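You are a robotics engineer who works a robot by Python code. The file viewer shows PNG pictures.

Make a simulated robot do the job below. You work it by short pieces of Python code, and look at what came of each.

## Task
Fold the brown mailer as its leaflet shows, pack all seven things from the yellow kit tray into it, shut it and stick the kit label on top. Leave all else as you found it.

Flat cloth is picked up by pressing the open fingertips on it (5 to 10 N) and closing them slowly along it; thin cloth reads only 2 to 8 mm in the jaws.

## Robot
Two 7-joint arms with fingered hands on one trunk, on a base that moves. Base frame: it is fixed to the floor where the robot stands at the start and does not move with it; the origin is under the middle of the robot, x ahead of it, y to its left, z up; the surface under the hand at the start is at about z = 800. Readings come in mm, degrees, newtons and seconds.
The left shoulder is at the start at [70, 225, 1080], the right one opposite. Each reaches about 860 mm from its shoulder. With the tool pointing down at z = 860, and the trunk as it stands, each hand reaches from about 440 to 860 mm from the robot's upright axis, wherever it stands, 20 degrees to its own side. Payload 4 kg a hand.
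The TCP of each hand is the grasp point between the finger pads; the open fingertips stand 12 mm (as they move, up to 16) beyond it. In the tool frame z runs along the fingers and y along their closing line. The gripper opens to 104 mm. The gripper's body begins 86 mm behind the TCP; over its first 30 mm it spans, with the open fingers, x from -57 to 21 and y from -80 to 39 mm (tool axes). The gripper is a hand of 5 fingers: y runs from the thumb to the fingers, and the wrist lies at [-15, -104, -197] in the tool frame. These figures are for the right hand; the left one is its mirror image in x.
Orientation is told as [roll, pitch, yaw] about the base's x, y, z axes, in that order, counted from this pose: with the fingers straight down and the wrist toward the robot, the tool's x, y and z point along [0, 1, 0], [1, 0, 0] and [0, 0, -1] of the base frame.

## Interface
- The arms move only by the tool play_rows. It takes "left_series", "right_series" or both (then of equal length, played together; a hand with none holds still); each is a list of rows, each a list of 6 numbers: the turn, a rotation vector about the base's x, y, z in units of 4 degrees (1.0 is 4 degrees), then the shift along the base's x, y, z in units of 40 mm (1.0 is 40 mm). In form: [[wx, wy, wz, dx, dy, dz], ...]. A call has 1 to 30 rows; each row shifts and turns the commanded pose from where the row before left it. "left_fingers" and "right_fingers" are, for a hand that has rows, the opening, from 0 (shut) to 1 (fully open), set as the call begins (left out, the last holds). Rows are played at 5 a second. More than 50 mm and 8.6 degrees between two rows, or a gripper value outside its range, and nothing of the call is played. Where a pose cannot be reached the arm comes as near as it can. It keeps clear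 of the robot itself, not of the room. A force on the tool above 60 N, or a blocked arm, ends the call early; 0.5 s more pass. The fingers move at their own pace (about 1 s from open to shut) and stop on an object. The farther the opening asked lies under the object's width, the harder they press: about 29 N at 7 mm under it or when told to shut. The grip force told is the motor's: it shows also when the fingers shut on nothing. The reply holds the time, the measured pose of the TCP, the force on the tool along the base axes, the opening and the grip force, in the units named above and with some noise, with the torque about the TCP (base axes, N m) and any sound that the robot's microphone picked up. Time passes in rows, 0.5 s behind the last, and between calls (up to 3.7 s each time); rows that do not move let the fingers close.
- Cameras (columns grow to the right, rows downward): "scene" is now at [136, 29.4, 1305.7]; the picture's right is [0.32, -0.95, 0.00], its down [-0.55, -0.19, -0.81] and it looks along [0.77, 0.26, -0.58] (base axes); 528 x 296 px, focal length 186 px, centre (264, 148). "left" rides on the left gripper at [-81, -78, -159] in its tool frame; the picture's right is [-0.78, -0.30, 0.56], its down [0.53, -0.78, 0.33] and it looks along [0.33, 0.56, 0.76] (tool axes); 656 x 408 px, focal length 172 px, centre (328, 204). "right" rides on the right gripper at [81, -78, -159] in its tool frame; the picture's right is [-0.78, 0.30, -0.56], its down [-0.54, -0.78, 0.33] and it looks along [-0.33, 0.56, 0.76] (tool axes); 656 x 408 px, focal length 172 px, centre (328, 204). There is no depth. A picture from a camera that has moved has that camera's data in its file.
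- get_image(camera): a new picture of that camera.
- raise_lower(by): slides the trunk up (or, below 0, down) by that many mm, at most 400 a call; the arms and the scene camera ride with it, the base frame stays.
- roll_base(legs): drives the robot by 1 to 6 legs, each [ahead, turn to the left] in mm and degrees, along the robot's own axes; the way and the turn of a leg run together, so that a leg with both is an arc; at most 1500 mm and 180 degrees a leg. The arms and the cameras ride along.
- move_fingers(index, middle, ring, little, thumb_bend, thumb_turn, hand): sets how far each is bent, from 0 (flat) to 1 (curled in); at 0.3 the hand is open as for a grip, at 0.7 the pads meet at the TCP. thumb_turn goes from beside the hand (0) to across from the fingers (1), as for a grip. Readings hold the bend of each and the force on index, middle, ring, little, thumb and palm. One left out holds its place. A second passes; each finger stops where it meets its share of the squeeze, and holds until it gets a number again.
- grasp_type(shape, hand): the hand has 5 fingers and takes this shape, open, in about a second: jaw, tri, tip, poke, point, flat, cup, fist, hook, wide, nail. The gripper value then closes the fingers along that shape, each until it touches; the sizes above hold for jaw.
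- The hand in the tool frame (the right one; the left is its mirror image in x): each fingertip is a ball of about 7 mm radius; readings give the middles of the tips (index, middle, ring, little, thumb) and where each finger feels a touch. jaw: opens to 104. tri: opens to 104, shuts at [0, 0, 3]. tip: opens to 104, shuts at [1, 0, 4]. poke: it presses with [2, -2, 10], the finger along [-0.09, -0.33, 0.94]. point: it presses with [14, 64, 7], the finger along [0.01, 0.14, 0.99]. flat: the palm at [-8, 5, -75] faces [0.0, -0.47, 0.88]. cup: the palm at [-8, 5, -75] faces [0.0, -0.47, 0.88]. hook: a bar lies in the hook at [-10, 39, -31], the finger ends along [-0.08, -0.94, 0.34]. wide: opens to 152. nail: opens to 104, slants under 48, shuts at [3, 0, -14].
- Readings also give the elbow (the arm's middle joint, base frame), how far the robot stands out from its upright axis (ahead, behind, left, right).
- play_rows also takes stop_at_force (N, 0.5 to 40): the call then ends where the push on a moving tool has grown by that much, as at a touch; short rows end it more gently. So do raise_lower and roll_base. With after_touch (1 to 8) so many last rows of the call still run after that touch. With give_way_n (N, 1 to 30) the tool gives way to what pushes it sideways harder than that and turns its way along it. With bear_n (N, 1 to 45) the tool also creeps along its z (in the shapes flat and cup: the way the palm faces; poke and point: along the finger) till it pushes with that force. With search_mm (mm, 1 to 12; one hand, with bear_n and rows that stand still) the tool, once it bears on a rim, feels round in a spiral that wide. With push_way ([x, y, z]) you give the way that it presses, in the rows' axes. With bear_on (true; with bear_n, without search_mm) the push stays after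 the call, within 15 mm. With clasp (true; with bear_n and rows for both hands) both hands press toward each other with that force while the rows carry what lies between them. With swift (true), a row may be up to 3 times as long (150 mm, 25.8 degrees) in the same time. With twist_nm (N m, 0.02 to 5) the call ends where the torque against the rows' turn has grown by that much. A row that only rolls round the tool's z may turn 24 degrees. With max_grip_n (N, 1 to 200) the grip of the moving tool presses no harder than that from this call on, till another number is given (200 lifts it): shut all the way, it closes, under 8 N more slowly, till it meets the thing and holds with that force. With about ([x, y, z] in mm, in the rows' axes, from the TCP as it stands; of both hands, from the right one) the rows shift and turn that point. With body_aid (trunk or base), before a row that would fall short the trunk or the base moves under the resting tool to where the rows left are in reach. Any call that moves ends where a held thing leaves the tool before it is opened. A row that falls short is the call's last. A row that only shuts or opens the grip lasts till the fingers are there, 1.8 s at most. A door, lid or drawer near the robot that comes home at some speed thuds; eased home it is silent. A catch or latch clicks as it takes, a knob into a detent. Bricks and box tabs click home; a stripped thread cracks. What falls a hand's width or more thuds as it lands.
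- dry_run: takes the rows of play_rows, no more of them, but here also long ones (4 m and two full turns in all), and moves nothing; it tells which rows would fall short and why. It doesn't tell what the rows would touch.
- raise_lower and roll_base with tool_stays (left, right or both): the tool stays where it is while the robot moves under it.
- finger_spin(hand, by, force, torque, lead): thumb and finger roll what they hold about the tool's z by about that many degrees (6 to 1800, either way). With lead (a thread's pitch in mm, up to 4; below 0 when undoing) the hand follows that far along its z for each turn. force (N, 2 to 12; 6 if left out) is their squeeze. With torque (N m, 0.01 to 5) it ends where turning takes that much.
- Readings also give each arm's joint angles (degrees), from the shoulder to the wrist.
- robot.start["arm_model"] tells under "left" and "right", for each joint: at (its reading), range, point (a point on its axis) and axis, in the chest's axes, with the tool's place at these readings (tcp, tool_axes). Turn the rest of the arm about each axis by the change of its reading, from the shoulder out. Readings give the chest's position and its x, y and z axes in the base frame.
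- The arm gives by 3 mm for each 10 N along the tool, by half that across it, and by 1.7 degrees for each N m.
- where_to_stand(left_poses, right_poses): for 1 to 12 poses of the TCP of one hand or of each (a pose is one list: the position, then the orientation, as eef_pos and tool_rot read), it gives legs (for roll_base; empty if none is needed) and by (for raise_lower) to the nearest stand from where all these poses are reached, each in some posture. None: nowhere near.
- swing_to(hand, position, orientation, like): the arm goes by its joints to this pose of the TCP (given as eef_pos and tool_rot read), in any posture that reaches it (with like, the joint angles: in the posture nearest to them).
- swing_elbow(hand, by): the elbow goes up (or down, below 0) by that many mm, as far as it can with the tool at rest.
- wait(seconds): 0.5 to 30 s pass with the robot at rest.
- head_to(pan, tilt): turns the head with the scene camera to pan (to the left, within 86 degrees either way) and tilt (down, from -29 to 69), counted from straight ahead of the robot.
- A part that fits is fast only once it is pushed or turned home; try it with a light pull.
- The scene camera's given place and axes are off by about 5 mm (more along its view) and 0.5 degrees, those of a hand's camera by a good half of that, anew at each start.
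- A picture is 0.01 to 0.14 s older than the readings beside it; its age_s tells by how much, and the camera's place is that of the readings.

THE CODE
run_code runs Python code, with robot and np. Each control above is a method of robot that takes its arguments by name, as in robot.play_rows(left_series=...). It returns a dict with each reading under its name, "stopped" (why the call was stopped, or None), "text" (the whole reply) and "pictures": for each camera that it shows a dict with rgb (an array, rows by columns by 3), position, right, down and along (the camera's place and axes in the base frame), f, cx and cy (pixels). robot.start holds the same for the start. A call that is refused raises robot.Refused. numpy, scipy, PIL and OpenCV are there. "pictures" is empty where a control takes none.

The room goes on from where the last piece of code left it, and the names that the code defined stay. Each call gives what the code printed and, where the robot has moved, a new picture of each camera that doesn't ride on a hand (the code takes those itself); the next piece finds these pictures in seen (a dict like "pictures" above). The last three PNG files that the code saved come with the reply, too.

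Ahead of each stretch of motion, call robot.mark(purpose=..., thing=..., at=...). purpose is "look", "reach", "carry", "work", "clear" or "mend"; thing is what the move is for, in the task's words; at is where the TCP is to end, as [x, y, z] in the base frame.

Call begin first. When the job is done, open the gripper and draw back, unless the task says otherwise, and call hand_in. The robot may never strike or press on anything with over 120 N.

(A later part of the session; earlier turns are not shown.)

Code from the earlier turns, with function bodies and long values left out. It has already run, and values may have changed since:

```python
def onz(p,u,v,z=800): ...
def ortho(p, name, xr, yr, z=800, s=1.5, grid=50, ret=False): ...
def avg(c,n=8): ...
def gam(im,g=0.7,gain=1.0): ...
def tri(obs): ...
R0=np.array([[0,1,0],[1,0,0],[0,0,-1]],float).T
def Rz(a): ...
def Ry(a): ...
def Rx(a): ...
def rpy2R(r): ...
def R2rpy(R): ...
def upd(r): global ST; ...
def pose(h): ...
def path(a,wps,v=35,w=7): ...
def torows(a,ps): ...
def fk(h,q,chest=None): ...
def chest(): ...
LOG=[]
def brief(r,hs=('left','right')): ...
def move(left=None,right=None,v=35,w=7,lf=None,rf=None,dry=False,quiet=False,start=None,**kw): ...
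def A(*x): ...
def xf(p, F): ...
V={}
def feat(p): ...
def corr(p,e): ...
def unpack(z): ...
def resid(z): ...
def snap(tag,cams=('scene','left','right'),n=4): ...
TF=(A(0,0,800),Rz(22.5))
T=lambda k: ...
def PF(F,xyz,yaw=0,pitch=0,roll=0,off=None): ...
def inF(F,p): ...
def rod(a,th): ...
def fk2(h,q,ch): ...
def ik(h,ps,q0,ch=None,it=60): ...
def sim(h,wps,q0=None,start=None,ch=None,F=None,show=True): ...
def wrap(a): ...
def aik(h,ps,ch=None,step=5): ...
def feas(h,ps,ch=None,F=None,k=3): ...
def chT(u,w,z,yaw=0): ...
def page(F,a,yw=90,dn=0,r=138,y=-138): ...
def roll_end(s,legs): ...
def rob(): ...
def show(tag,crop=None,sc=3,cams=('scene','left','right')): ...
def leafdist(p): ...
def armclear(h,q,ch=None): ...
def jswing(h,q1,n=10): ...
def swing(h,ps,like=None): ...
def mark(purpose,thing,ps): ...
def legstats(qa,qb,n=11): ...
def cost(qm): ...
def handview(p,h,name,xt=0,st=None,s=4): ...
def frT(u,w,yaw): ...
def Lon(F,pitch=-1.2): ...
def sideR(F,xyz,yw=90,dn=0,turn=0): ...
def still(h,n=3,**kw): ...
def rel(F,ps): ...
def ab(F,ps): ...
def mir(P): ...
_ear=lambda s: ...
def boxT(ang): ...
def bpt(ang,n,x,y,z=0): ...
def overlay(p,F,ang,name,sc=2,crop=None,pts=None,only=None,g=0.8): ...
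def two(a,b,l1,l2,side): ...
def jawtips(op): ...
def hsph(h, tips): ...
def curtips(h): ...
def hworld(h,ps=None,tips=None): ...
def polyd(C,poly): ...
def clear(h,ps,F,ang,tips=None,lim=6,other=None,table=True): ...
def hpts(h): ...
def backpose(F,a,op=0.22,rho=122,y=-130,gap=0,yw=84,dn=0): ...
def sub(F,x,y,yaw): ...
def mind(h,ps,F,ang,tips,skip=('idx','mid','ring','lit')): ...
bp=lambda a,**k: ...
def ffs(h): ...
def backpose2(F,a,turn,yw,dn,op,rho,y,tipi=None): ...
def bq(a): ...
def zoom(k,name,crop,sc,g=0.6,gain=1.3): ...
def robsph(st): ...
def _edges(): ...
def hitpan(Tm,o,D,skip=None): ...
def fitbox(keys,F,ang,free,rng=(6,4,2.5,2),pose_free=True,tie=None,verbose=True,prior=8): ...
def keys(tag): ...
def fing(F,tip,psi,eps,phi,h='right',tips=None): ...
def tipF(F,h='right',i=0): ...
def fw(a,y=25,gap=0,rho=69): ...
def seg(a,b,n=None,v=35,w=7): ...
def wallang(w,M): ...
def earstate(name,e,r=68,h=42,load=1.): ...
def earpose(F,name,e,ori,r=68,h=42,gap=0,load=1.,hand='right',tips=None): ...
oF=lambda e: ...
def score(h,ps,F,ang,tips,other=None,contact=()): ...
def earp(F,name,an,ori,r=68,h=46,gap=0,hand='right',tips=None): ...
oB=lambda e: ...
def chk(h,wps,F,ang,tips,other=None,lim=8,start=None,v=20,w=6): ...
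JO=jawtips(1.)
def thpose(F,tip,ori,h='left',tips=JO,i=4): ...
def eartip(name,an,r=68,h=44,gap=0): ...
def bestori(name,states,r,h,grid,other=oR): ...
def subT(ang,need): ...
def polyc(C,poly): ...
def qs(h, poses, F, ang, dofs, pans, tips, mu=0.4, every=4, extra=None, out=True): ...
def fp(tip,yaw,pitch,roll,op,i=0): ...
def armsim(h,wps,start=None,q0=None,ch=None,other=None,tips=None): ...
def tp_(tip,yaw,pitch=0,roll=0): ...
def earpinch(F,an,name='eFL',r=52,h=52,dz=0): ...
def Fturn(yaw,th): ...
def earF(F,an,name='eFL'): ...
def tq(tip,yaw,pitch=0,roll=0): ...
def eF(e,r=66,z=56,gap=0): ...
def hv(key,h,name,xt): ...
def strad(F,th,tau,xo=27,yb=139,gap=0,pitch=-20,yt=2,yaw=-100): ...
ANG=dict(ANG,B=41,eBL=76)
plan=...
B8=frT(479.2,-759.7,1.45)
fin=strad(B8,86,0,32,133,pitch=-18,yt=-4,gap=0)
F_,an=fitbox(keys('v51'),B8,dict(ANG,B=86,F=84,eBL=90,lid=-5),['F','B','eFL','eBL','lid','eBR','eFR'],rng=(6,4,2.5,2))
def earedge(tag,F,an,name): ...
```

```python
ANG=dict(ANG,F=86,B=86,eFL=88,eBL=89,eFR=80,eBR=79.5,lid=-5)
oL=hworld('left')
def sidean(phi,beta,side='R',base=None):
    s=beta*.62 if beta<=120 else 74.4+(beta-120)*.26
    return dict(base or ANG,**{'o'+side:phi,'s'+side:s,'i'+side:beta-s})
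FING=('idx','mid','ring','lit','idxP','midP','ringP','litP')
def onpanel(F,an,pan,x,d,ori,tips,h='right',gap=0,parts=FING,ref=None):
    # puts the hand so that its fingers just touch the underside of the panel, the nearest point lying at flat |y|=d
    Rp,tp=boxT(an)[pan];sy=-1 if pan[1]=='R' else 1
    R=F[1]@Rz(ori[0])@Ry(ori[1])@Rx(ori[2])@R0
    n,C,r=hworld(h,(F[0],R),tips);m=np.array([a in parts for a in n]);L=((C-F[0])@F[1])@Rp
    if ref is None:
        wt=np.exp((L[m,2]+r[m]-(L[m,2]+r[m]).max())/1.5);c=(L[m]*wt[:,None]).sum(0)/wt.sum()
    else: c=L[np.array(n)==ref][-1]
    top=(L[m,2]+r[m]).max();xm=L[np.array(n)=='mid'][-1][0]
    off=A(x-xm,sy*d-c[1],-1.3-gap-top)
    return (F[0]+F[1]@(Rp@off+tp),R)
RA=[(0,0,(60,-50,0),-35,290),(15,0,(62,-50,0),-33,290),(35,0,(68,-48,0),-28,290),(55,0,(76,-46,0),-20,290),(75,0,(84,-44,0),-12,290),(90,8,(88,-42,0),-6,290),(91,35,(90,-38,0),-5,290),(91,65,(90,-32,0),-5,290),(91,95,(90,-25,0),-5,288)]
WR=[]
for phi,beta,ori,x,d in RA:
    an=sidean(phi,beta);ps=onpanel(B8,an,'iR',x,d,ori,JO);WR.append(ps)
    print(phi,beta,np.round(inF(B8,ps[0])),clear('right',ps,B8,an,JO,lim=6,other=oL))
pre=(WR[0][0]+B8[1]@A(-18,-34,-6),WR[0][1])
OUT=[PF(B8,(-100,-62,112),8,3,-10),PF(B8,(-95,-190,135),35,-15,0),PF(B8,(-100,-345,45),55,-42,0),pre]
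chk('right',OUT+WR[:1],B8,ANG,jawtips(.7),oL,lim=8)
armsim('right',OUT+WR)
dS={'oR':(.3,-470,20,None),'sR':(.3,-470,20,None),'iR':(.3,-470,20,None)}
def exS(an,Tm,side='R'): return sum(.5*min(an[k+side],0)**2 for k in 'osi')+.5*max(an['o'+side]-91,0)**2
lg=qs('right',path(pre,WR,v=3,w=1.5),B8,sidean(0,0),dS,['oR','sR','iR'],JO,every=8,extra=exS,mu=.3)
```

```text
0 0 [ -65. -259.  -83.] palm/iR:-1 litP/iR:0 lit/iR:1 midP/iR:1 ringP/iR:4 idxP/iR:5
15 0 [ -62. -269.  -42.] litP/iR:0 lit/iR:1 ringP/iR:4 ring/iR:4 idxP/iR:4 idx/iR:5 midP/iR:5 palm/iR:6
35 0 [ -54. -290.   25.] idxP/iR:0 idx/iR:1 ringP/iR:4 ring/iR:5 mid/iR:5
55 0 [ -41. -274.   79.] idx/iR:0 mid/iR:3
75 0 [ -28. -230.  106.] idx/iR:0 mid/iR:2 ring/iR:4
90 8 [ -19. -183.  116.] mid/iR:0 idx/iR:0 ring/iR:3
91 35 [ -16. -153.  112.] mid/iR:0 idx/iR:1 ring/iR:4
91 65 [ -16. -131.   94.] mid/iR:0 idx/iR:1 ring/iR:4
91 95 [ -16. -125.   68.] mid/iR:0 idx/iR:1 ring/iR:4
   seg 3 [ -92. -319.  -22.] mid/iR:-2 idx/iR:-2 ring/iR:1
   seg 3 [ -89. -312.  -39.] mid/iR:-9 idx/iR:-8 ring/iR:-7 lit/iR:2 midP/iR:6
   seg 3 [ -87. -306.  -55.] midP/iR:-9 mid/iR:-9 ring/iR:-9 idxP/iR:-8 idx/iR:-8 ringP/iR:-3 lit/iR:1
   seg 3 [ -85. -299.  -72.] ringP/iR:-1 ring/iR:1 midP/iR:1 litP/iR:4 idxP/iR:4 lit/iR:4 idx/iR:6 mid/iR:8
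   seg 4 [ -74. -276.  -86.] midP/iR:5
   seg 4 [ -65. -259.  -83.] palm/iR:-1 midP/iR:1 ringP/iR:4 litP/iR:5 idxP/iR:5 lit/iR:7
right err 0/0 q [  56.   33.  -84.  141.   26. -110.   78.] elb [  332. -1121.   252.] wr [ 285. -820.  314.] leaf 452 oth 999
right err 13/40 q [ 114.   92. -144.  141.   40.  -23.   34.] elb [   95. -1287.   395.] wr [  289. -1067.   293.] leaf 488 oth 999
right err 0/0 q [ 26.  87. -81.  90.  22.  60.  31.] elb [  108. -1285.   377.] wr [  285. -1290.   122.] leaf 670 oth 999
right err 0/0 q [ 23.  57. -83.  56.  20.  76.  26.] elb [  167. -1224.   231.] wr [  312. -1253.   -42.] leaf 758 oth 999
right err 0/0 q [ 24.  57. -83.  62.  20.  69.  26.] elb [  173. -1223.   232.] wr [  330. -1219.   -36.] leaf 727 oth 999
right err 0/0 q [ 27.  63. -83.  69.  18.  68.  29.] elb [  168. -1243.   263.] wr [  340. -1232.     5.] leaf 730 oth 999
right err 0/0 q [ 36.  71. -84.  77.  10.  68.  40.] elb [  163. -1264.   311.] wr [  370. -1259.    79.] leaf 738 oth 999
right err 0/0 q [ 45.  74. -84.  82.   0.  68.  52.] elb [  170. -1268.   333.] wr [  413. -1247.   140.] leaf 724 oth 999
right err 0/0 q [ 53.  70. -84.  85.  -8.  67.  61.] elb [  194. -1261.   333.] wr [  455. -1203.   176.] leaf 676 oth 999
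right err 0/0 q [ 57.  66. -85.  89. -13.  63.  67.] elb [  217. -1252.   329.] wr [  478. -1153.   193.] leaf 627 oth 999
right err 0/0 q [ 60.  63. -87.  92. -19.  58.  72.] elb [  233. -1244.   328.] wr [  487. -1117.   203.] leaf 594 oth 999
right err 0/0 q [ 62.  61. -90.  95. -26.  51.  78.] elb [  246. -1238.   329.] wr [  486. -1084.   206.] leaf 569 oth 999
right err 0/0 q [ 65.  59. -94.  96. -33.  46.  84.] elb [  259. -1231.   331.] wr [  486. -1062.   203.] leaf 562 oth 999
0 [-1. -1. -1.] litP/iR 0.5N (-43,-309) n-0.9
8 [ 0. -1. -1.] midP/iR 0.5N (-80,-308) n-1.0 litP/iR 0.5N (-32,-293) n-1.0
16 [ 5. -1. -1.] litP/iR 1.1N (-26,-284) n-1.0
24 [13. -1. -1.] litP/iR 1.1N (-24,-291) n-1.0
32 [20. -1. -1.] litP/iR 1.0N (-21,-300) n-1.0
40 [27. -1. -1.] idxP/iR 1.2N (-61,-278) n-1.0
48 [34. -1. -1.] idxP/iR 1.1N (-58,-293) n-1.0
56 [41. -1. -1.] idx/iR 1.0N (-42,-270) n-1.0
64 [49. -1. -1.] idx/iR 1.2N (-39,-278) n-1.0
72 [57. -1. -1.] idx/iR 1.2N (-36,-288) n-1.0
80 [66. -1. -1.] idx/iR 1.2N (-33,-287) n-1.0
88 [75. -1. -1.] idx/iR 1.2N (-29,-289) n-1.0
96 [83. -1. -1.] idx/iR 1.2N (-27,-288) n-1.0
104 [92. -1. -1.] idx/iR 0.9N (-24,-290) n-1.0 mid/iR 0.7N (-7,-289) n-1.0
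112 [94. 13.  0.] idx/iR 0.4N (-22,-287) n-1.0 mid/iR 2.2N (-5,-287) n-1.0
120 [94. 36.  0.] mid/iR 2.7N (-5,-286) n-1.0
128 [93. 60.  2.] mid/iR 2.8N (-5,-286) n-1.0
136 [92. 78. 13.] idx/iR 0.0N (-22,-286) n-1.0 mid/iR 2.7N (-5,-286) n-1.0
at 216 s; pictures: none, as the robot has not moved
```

```python
s_=xf(V['v29_scene'],TF);print('pole base',np.round(onz(s_,1255/3,535/3,-800)),'fence foot',np.round(onz(s_,1195/3,335/3,-800)),np.round(onz(s_,945/3,440/3,-800)),np.round(onz(s_,1330/3,520/3,-800)),np.round(onz(s_,1440/3,745/3,-800)))
RA=[(0,0,(58,-55,0),-35,294),(15,0,(60,-54,0),-33,292),(35,0,(66,-50,0),-28,290),(55,0,(76,-46,0),-20,290),(75,0,(84,-44,0),-12,290),(90,0,(88,-42,0),-6,290),(91,35,(90,-38,0),-5,290),(91,65,(90,-32,0),-5,290),(91,95,(90,-25,0),-5,288)]
WR=[onpanel(B8,sidean(phi,beta),'iR',x,d,ori,JO) for phi,beta,ori,x,d in RA]
pre=(WR[0][0]+B8[1]@A(-8,-22,-9),WR[0][1])
print(np.round(inF(B8,WR[0][0])),np.round(inF(B8,pre[0])))
OUT=[PF(B8,(-98,-75,112),10,6,-10),PF(B8,(-60,-175,138),45,3,0),PF(B8,(-70,-300,100),56,-18,0),PF(B8,(-108,-365,10),58,-42,0),PF(B8,(-100,-340,-72),58,-53,0),pre]
chk('right',OUT+WR[:1],B8,ANG,JO,oL,lim=6)
armsim('right',OUT+WR[:1])
d=move(right=OUT+WR[:3],v=49,w=8.4,dry=True)
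d=move(right=[x+(1,) for x in OUT+WR],v=49,w=8.4,dry=True) if False else None
rows=torows(pose('right'),OUT+WR);print(robot.dry_run(right_series=rows)['text'])
```

```text
pole base [  917. -2043.  -800.] fence foot [ 1772. -2275.  -800.] [ 1287. -1233.  -800.] [  960. -2283.  -800.] [  382. -2170.  -800.]
[ -64. -261.  -82.] [ -72. -283.  -91.]
   seg 4 [-103. -350.  -39.] idx/iR:-4 mid/iR:3
   seg 4 [-102. -345.  -56.] idx/iR:3
   seg 6 [ -68. -272.  -87.] litP/iR:5 lit/iR:5
   seg 6 [ -64. -261.  -82.] litP/iR:0 lit/iR:1 midP/iR:4 palm/iR:5
right err 0/0 q [  57.   36.  -82.  140.   31. -107.   75.] elb [  326. -1139.   263.] wr [ 298. -835.  319.] leaf 456 oth 999
right err 0/7 q [ 76.  74. -90. 133.  68. -50.  17.] elb [  196. -1269.   383.] wr [  370. -1015.   340.] leaf 502 oth 999
right err 0/0 q [  69.   94. -100.  113.  147.  -31.  -88.] elb [   85. -1287.   407.] wr [  343. -1205.   255.] leaf 647 oth 999
right err 81/81 q [ 108.  107. -143.  103.  156.  -46. -114.] elb [   10. -1274.   368.] wr [  267. -1282.   193.] leaf 758 oth 999
right err 161/161 q [  99.   99. -143.  107.  156.  -34. -115.] elb [   52. -1284.   388.] wr [  280. -1244.   180.] leaf 758 oth 999
right err 0/176 q [  -0.   40.  -21.   50.  155.  -81. -133.] elb [  107. -1164.   154.] wr [  315. -1243.   -64.] leaf 748 oth 999
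right err 0/0 q [  -2.   41.  -21.   57.  155.  -76. -132.] elb [   99. -1165.   154.] wr [  322. -1221.   -55.] leaf 734 oth 999
21 every row is in reach
right fingertips at the last pose, as now bent (base frame): [[797.0, -816.0, 822.0], [813.0, -810.0, 817.0], [830.0, -807.0, 820.0], [846.0, -815.0, 830.0], [802.0, -817.0, 806.0]]
every row is in reach
right fingertips at the last pose, as now bent (base frame): [[768.0, -649.0, 868.0], [782.0, -640.0, 860.0], [796.0, -629.0, 862.0], [811.0, -625.0, 875.0], [776.0, -654.0, 853.0]]
at 216 s; pictures: scene
```

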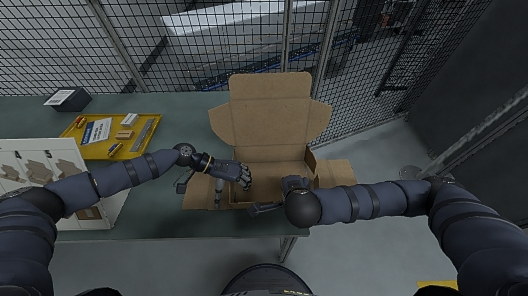

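```python
mark('work','front and back wall, held upright by their ears',pose('left'))
r=upd(robot.move_fingers(index=0.54,middle=0.53,ring=0.55,hand='left'));brief(r,('left',));print(r['left_fingertips'])
mark('clear','front wall of the mailer',OUT[0])
r=move(right=[pose('right')+(2,),OUT[0]],rf=1.0,v=30)
mark('work','front and back wall, held upright by their ears',pose('left'))
r=still('left',3,bear_n=18,bear_on=True,push_way=[0,0,-1])
snap('v52');F_,an=fitbox(keys('v52'),B8,dict(ANG,B=85,F=85),['F','B','eFL','eBL','lid','eBR','eFR'],rng=(6,4,2.5,2))
overlay(V['v52_scene'],F_,an,'s.png',5,crop=(150,50,360,230));overlay(V['v52_left'],F_,an,'l.png',2);overlay(V['v52_right'],F_,an,'r.png',2)
print([np.round(tipF(F_,'left',i),1) for i in range(5)])
```

```text
t 217.3 stopped: None
left pos [668.5, -423.0, 805.6] rot [0.9, -17.9, -76.4] F [-2.6, -0.5, 9.2] T [0.23, -0.37, 0.06] open 100.6 grip 5.5 ff [2.0, 0.0, 0.1, 0.1, 0.1, 7.9] elb [373.5, -147.0, 1062.8]
  >> left_mean force: [-2.66, 0.61, 11.13]
  >> left_touch: [[-10.2, 30.0, 11.5], -, -, -, -]
  >> right_mean force: [-2.78, -2.56, 13.52]
  >> right_touch: [[9.0, -11.3, -1.6], [-10.7, -11.9, 1.7], -, -, [0.4, -12.5, 1.3]]
[[-6.0, 29.1, 3.3], [11.6, 29.7, 2.6], [26.5, 27.6, 0.8], [43.1, 29.1, -12.1], [-79.2, -55.7, -28.5]]
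t 223.6 stopped: None
right pos [676.9, -627.2, 906.3] rot [-10.1, 5.9, 34.0] F [0.2, -0.6, -0.5] T [0.0, -0.01, -0.02] open 97.5 grip 0.1 ff [0.0, 0.0, 0.0, 0.0, 0.1, 0.0] elb [738.0, -928.9, 1057.8]
  >> left_touch: [-, [8.8, 26.7, 11.5], -, -, -]
  >> right joints allow a turn about the tool's z of: [10.0, -260.0]
t 224.7 stopped: None
left pos [669.8, -422.0, 805.8] rot [1.0, -18.5, -76.3] F [-1.7, 2.1, 18.5] T [-0.16, -0.33, 0.08] open 99.9 grip 9.4 ff [13.5, 0.0, 0.1, 0.1, 0.1, 5.6] elb [376.7, -146.7, 1059.6]
  >> left_mean force: [-2.82, 1.21, 15.88]
  >> left_touch: [[-9.9, 29.6, 13.3], -, -, -, -]
  >> right_mean force: [0.09, 0.05, -0.03]
  >> left joints allow a turn about the tool's z of: [140.0, -30.0]
pose [ 479.8 -759.2] yaw 1.5 {'F': (np.float64(78.7), 60), 'B': (np.float64(81.2), 0), 'eFL': (np.float64(85.3), 29), 'eBL': (np.float64(86.5), 17), 'lid': (np.float64(-5.0), 0), 'eBR': (np.float64(80.0), 35), 'eFR': (np.float64(80.7), 38)} n 443 med 0.58
[array([-30.1,  88.3,   9.3]), array([-13.6,  82.9,  12.3]), array([ 1.8, 82.9, 14.2]), array([18.2, 81.3, 27.5]), array([-87. , 188.2,  13.8])]
at 225 s; pictures: scene, s.png, l.png, r.png
```

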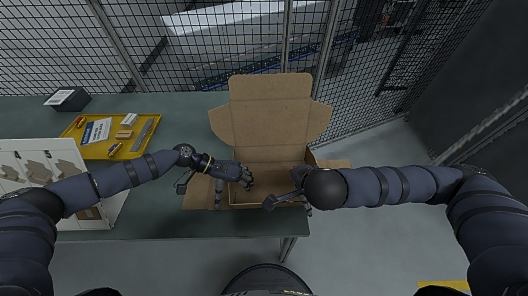

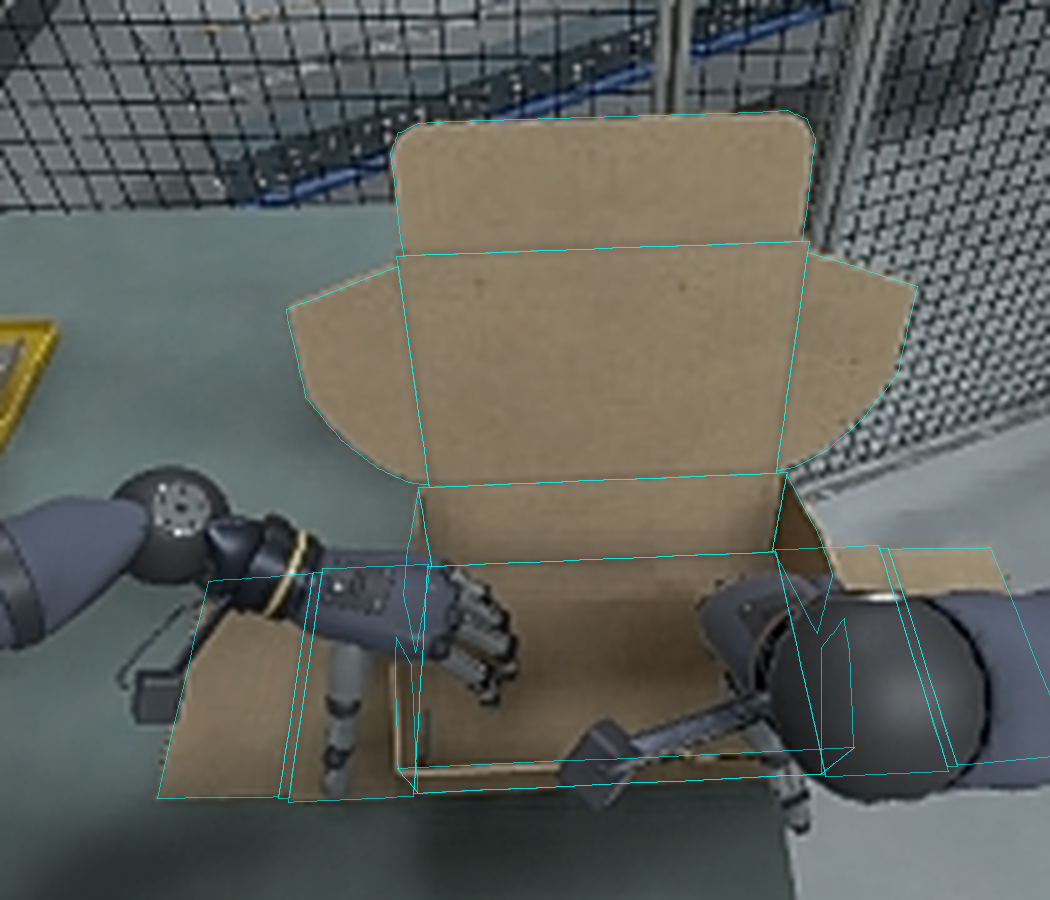

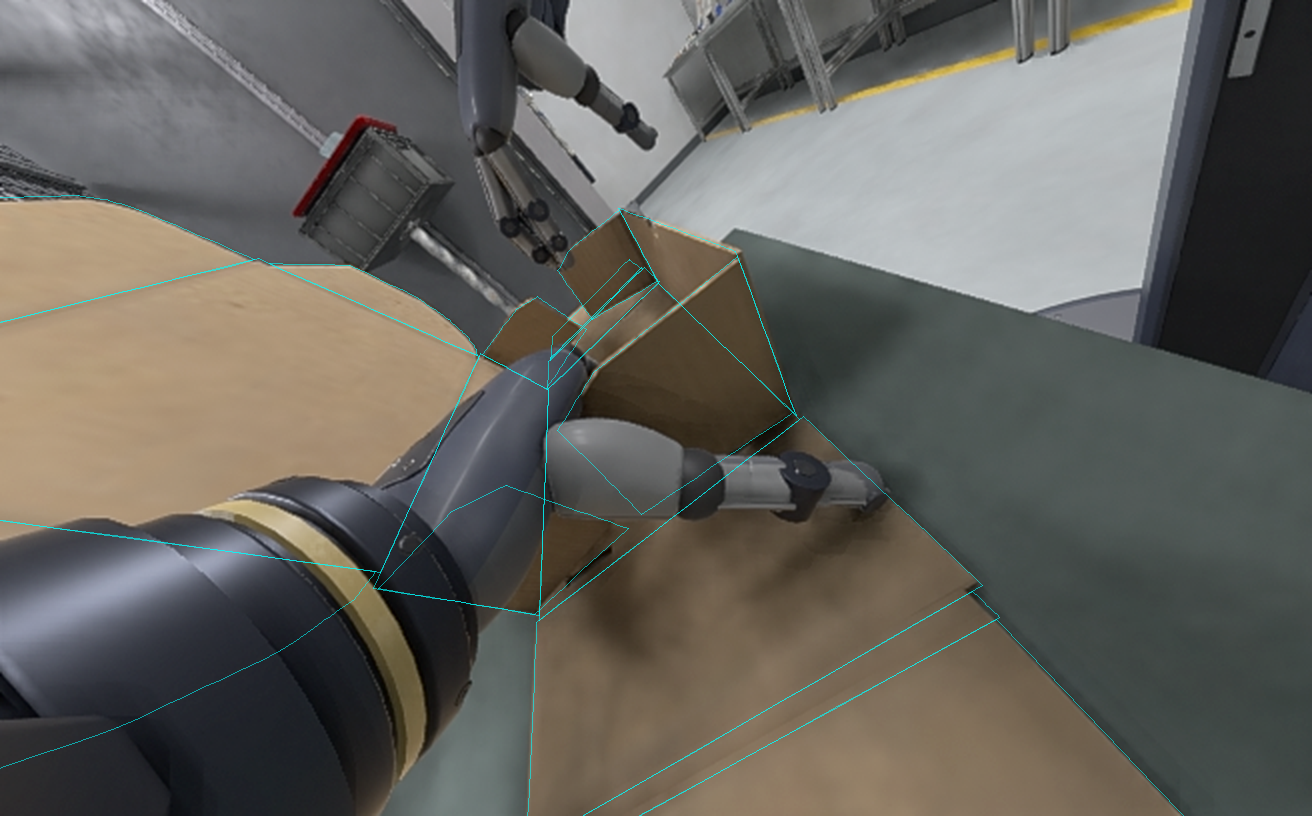

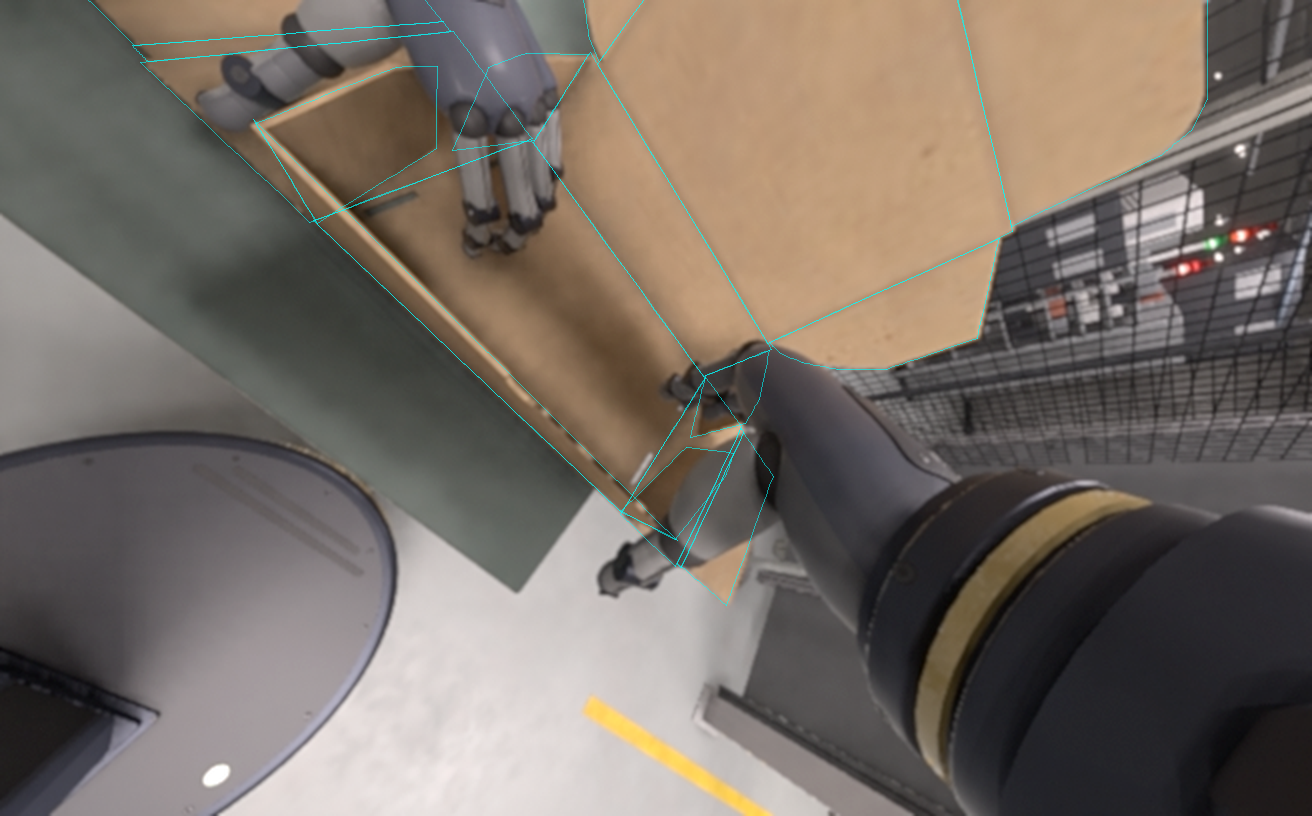

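```python
B8=F_
earedge('v52',B8,dict(ANG,B=81.2,eBL=86.5),'eBL')
earedge('v52',B8,dict(ANG,F=78.7,eFL=85.3),'eFL')
zoom('v52_right','a.png',(160,0,310,110),8,0.7,1.2)
zoom('v52_left','b.png',(230,150,380,280),8,0.6,1.3)
for l in LOG[-4:]: print(l['time'],l['left_eef_pos'],l['left_tool_rot'],l['left_contact_force'],l['left_torque'],l['left_finger forces'])
```

```text
v52 eBL (x61 y-11 up2.1) (x51 y-10 up3.0) (x38 y-8 up4.5) (x26 y-8 up1.4) (x13 y-8 up-1.7)
v52 eFL (x-68 y11 up9.0) (x-58 y8 up9.3) (x-46 y6 up10.1) (x-33 y2 up6.4) (x-21 y-2 up2.7)
216.1 [669.2, -423.5, 808.4] [0.6, -18.7, -76.3] [-0.4, -0.3, 14.3] [-0.2, -0.22, -0.02] [0.0, 14.4, 0.0, 0.0, 0.1, 0.9]
217.3 [668.5, -423.0, 805.6] [0.9, -17.9, -76.4] [-2.6, -0.5, 9.2] [0.23, -0.37, 0.06] [2.0, 0.0, 0.1, 0.1, 0.1, 7.9]
223.6 [668.1, -423.3, 804.8] [0.7, -18.1, -76.4] [-2.9, 0.5, 11.5] [0.01, -0.29, -0.02] [0.0, 6.7, 0.0, 0.0, 0.0, 5.7]
224.7 [669.8, -422.0, 805.8] [1.0, -18.5, -76.3] [-1.7, 2.1, 18.5] [-0.16, -0.33, 0.08] [13.5, 0.0, 0.1, 0.1, 0.1, 5.6]
at 225 s; pictures: a.png, b.png
```

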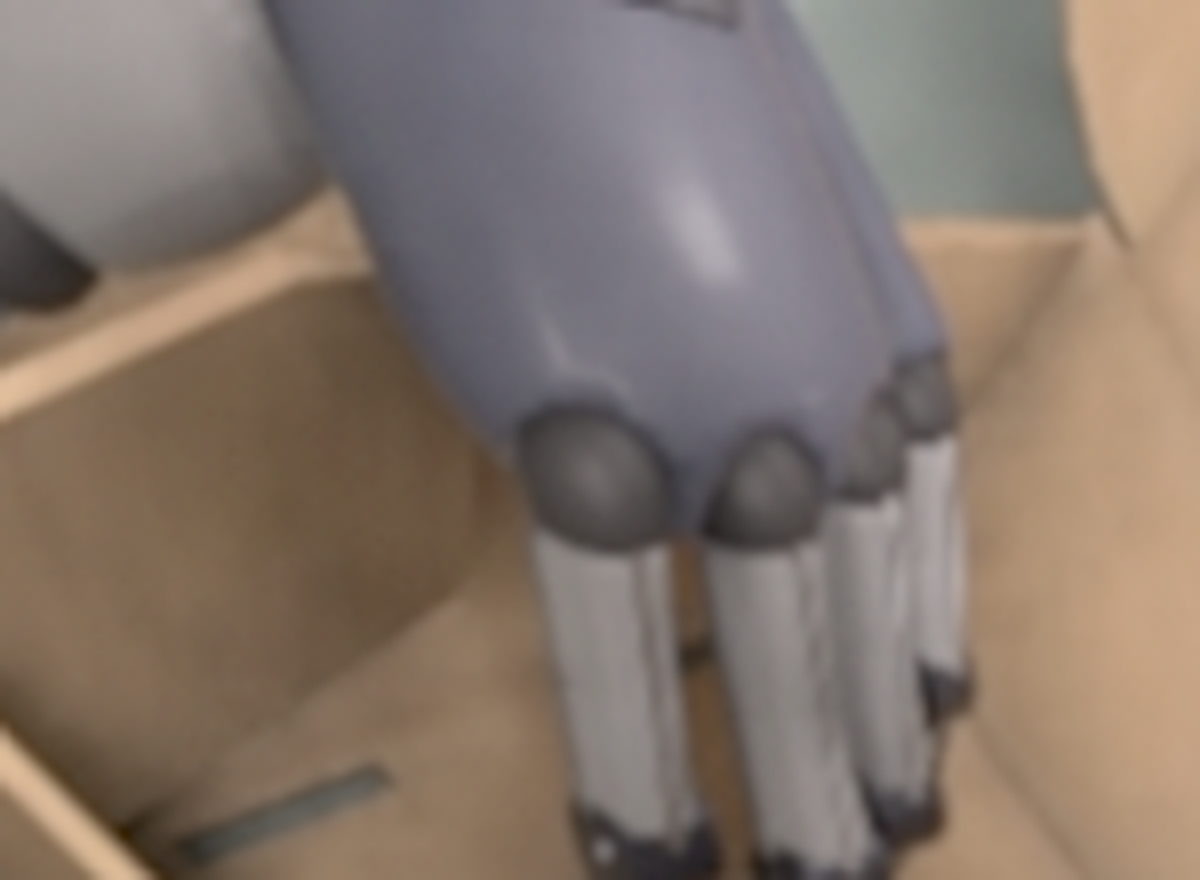

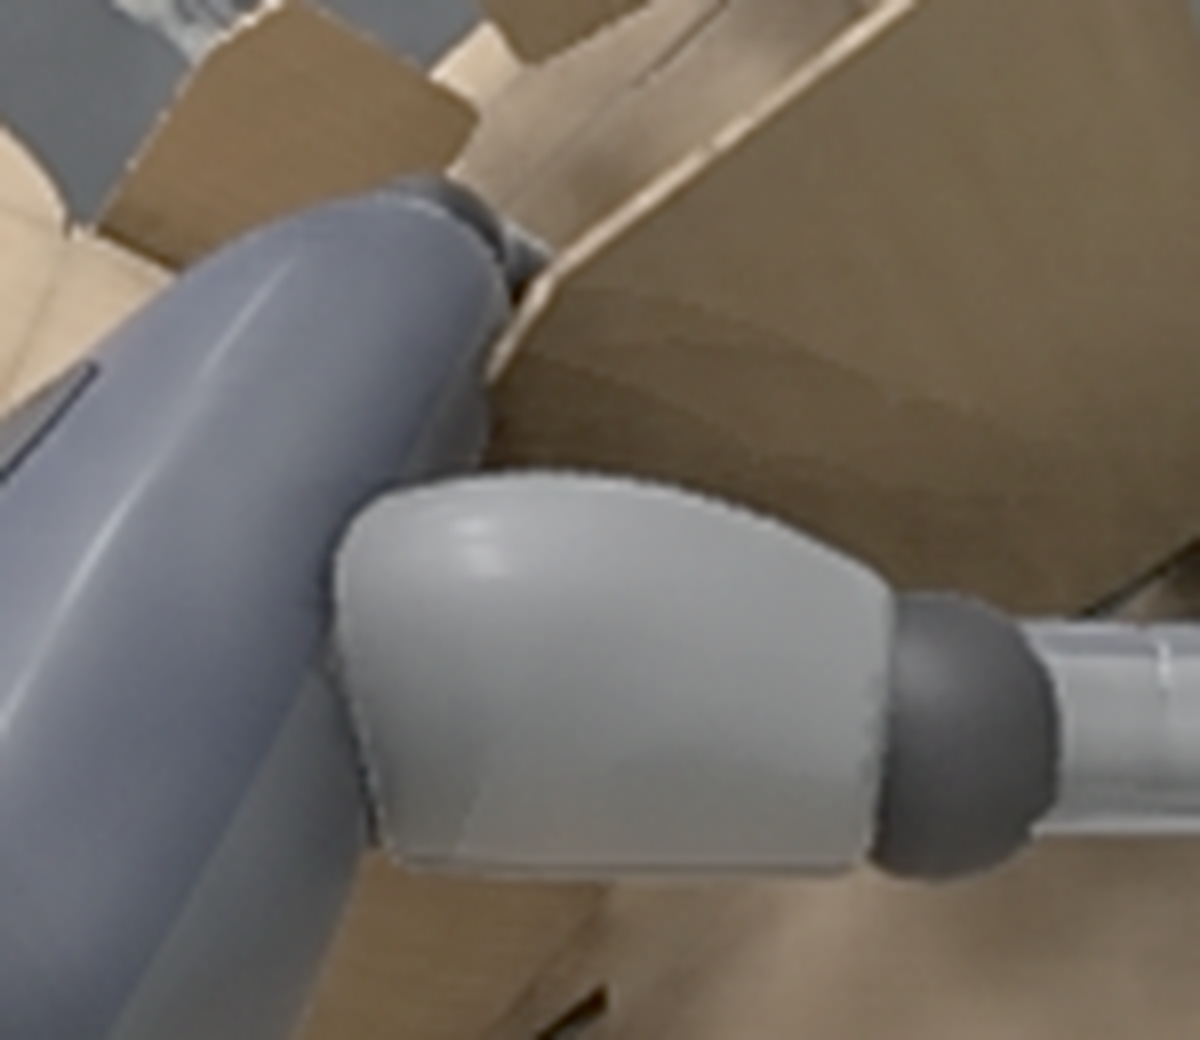

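```python
r=upd(robot.move_fingers(index=0.42,middle=0.41,ring=0.45,thumb_turn=0.34,thumb_bend=0.27,hand='left'));brief(r,('left',));print(r['left_fingertips'])
r=still('left',3,bear_n=20,bear_on=True,push_way=[0,0,-1]);print(r['left_fingertips'],r['left_bend'])
snap('v53');F_,an=fitbox(keys('v53'),B8,dict(ANG,B=85,F=83),['F','B','eFL','eBL','lid','eBR','eFR'],rng=(6,4,2.5,2))
overlay(V['v53_scene'],F_,an,'s.png',5,crop=(150,50,360,230));overlay(V['v53_left'],F_,an,'l.png',2);overlay(V['v53_right'],F_,an,'r.png',2)
print([np.round(tipF(F_,'left',i),1) for i in range(5)])
earedge('v53',F_,an,'eBL');earedge('v53',F_,an,'eFL')
```

```text
t 228.4 stopped: None
left pos [668.3, -421.6, 803.3] rot [1.3, -17.5, -76.5] F [-2.4, -0.1, 15.9] T [0.53, -0.44, 0.03] open 118.2 grip 8.5 ff [0.0, 0.1, 0.0, 0.1, 0.0, 17.0] elb [374.7, -146.7, 1061.8]
  >> left_mean force: [-3.05, 0.11, 16.03]
  >> right_mean force: [0.08, -0.16, 0.02]
[[-5.7, 43.5, 4.0], [11.6, 43.9, 4.1], [26.8, 40.0, -0.5], [43.1, 30.6, -11.9], [-89.2, -51.8, -38.0]]
t 229.2 stopped: None
left pos [670.3, -422.7, 803.4] rot [1.6, -17.4, -76.5] F [-3.9, -2.0, 17.4] T [0.69, -0.54, 0.06] open 118.0 grip 10.6 ff [0.0, 0.1, 0.0, 0.1, 0.0, 20.7] elb [374.7, -146.7, 1061.8]
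  >> left_mean force: [-3.02, -1.04, 17.26]
  >> right_mean force: [0.25, -0.34, 0.11]
  >> left joints allow a turn about the tool's z of: [140.0, -30.0]
[[-5.7, 43.5, 4.0], [11.6, 43.9, 4.1], [26.8, 40.0, -0.5], [43.1, 30.6, -11.9], [-89.2, -51.8, -38.0]] [0.41, 0.41, 0.45, 0.54, 0.33, 0.34]
pose [ 479.  -760.1] yaw 1.4 {'F': (np.float64(80.0), 58), 'B': (np.float64(83.9), 0), 'eFL': (np.float64(85.6), 33), 'eBL': (np.float64(89.6), 15), 'lid': (np.float64(-5.8), 0), 'eBR': (np.float64(80.1), 34), 'eFR': (np.float64(80.3), 39)} n 435 med 0.63
[array([-31.9,  72.5,  12.4]), array([-15. ,  69.1,  12.9]), array([ 0.8, 71.5, 16.6]), array([18.8, 80.9, 25.1]), array([-96.5, 188.9,  21.8])]
v53 eBL (x57 y-10 up2.1) (x48 y-8 up2.7) (x35 y-6 up3.8) (x22 y-5 up0.4) (x10 y-4 up-3.0)
v53 eFL (x-66 y10 up10.7) (x-56 y7 up10.7) (x-44 y5 up11.0) (x-32 y1 up6.9) (x-19 y-3 up2.7)
at 230 s; pictures: scene, s.png, l.png, r.png
```

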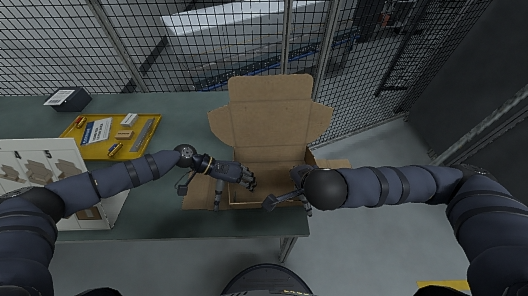

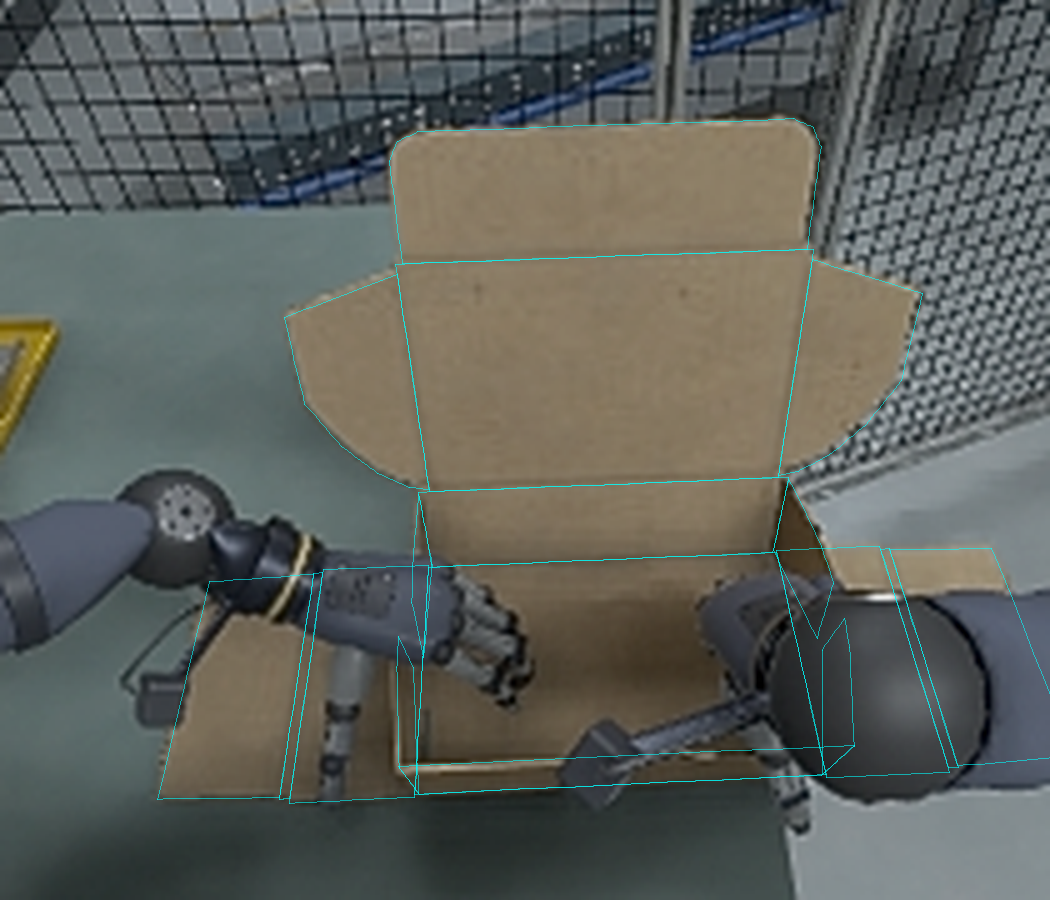

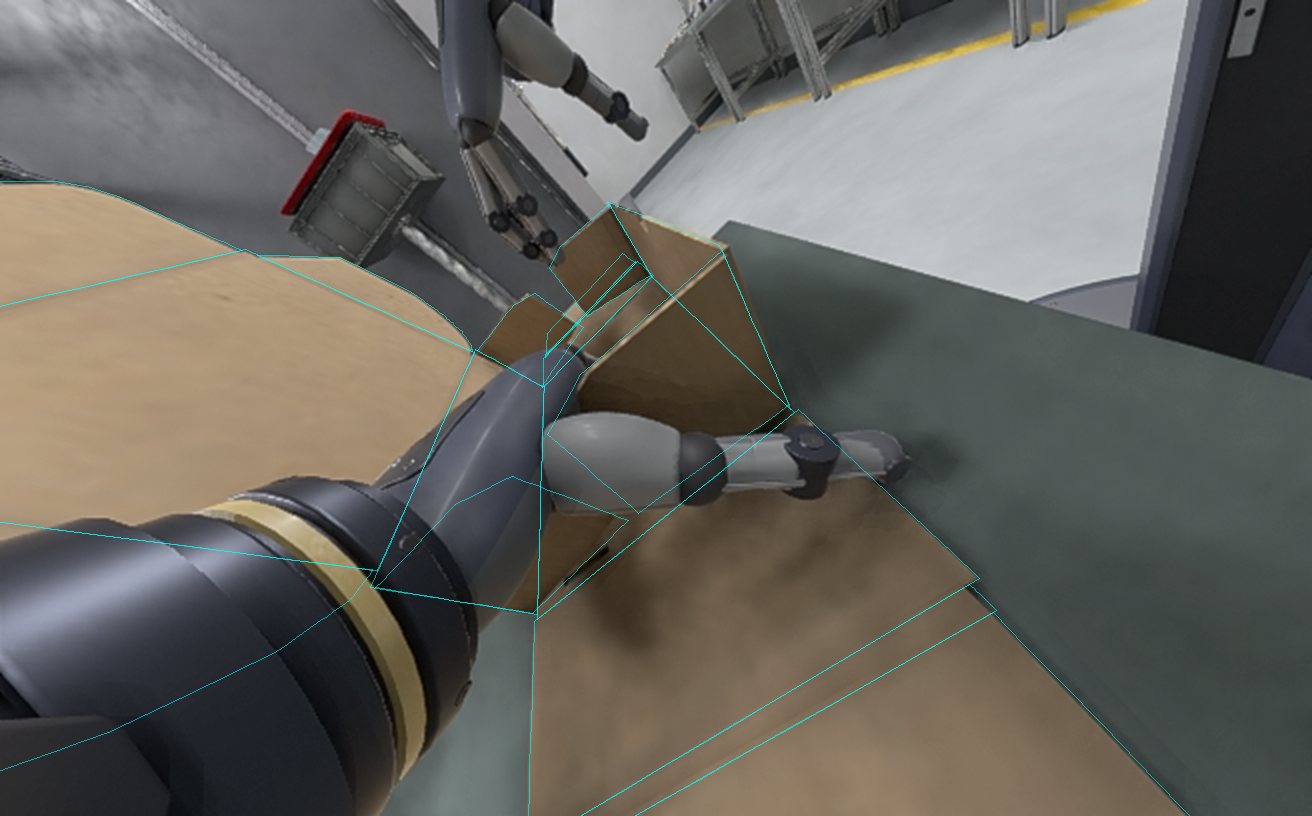

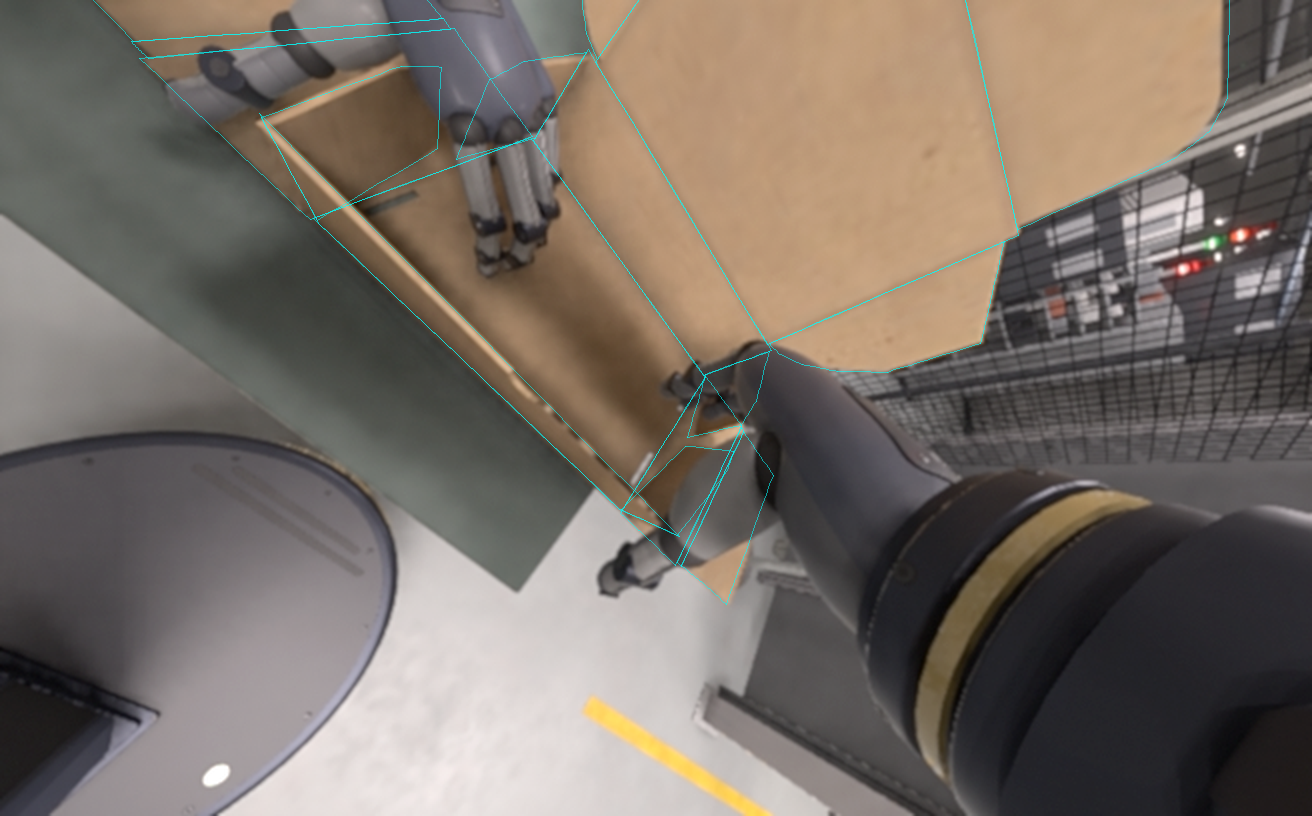

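```python
B8=F_
def rth(tip,yaw=8,pitch=4,roll=-8): return thpose(B8,tip,(yaw,pitch,roll),'right',JO,4)
WP=[rth((-132,-72,68)),rth((-104,-70,64))]
for ps,th in zip(WP,(80,88)): print(clear('right',ps,B8,dict(ANG,F=th),JO,lim=10,other=hworld('left')))
mark('work','front wall of the mailer',WP[1])
r=move(right=[WP[0],WP[1]+(4,),WP[1]+(3,)],v=25);print(r['left_eef_pos'],r['left_contact_force'],r['left_finger forces'],r.get('left_still pressing with'))
snap('v54');F_,an=fitbox(keys('v54'),B8,dict(ANG,B=86,F=87),['F','B','eFL','eBL','lid','eBR','eFR'],rng=(6,4,2.5,2))
overlay(V['v54_scene'],F_,an,'s.png',5,crop=(150,50,360,230));overlay(V['v54_left'],F_,an,'l.png',2);overlay(V['v54_right'],F_,an,'r.png',2)
print([np.round(tipF(F_,'left',i),1) for i in range(5)])
earedge('v54',F_,an,'eBL');earedge('v54',F_,an,'eFL')
```

```text
th/F:8
th/F:-9
t 232.2 stopped: None
right pos [717.4, -592.5, 861.9] rot [-8.0, 4.3, 31.9] F [-0.8, 0.5, 0.9] T [0.01, 0.03, 0.04] open 96.9 grip 0.0 ff [0.0, 0.1, 0.0, 0.0, 1.3, 0.0] elb [736.0, -923.0, 1049.3]
  >> left_mean force: [-5.37, 0.5, 18.76]
  >> left_touch: [[-5.8, 40.9, 9.8], [7.1, 45.9, 12.5], -, -, -]
  >> right_mean force: [-0.85, -1.22, 1.71]
  >> right_touch: [-, -, -, -, [0.1, -47.2, -19.3]]
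  >> right joints allow a turn about the tool's z of: [80.0, -250.0]
[668.9, -423.8, 799.3] [-6.6, -1.4, 19.2] [0.5, 9.7, 0.0, 0.0, 0.0, 10.7] 20
pose [ 481.8 -760.8] yaw 1.8 {'F': (np.float64(88.5), 44), 'B': (np.float64(87.4), 0), 'eFL': (np.float64(76.2), 12), 'eBL': (np.float64(89.0), 11), 'lid': (np.float64(-5.9), 0), 'eBR': (np.float64(89.3), 16), 'eFR': (np.float64(78.6), 9)} n 361 med 0.82
[array([-36.6,  73.5,   9.1]), array([-19.4,  68.5,   9.8]), array([-3.1, 72.2, 13.4]), array([14.8, 81.7, 21.8]), array([-100.1,  190. ,   15.7])]
v54 eBL (x57 y-8 up4.2) (x47 y-6 up4.3) (x34 y-4 up4.7) (x22 y-4 up0.6) (x10 y-4 up-3.5)
v54 eFL (x-52 y3 up9.1) (x-43 y-1 up7.4) (x-31 y-7 up5.4) (x-20 y-13 up-1.0) (x-9 y-19 up-7.3)
at 233 s; pictures: scene, s.png, l.png, r.png
```

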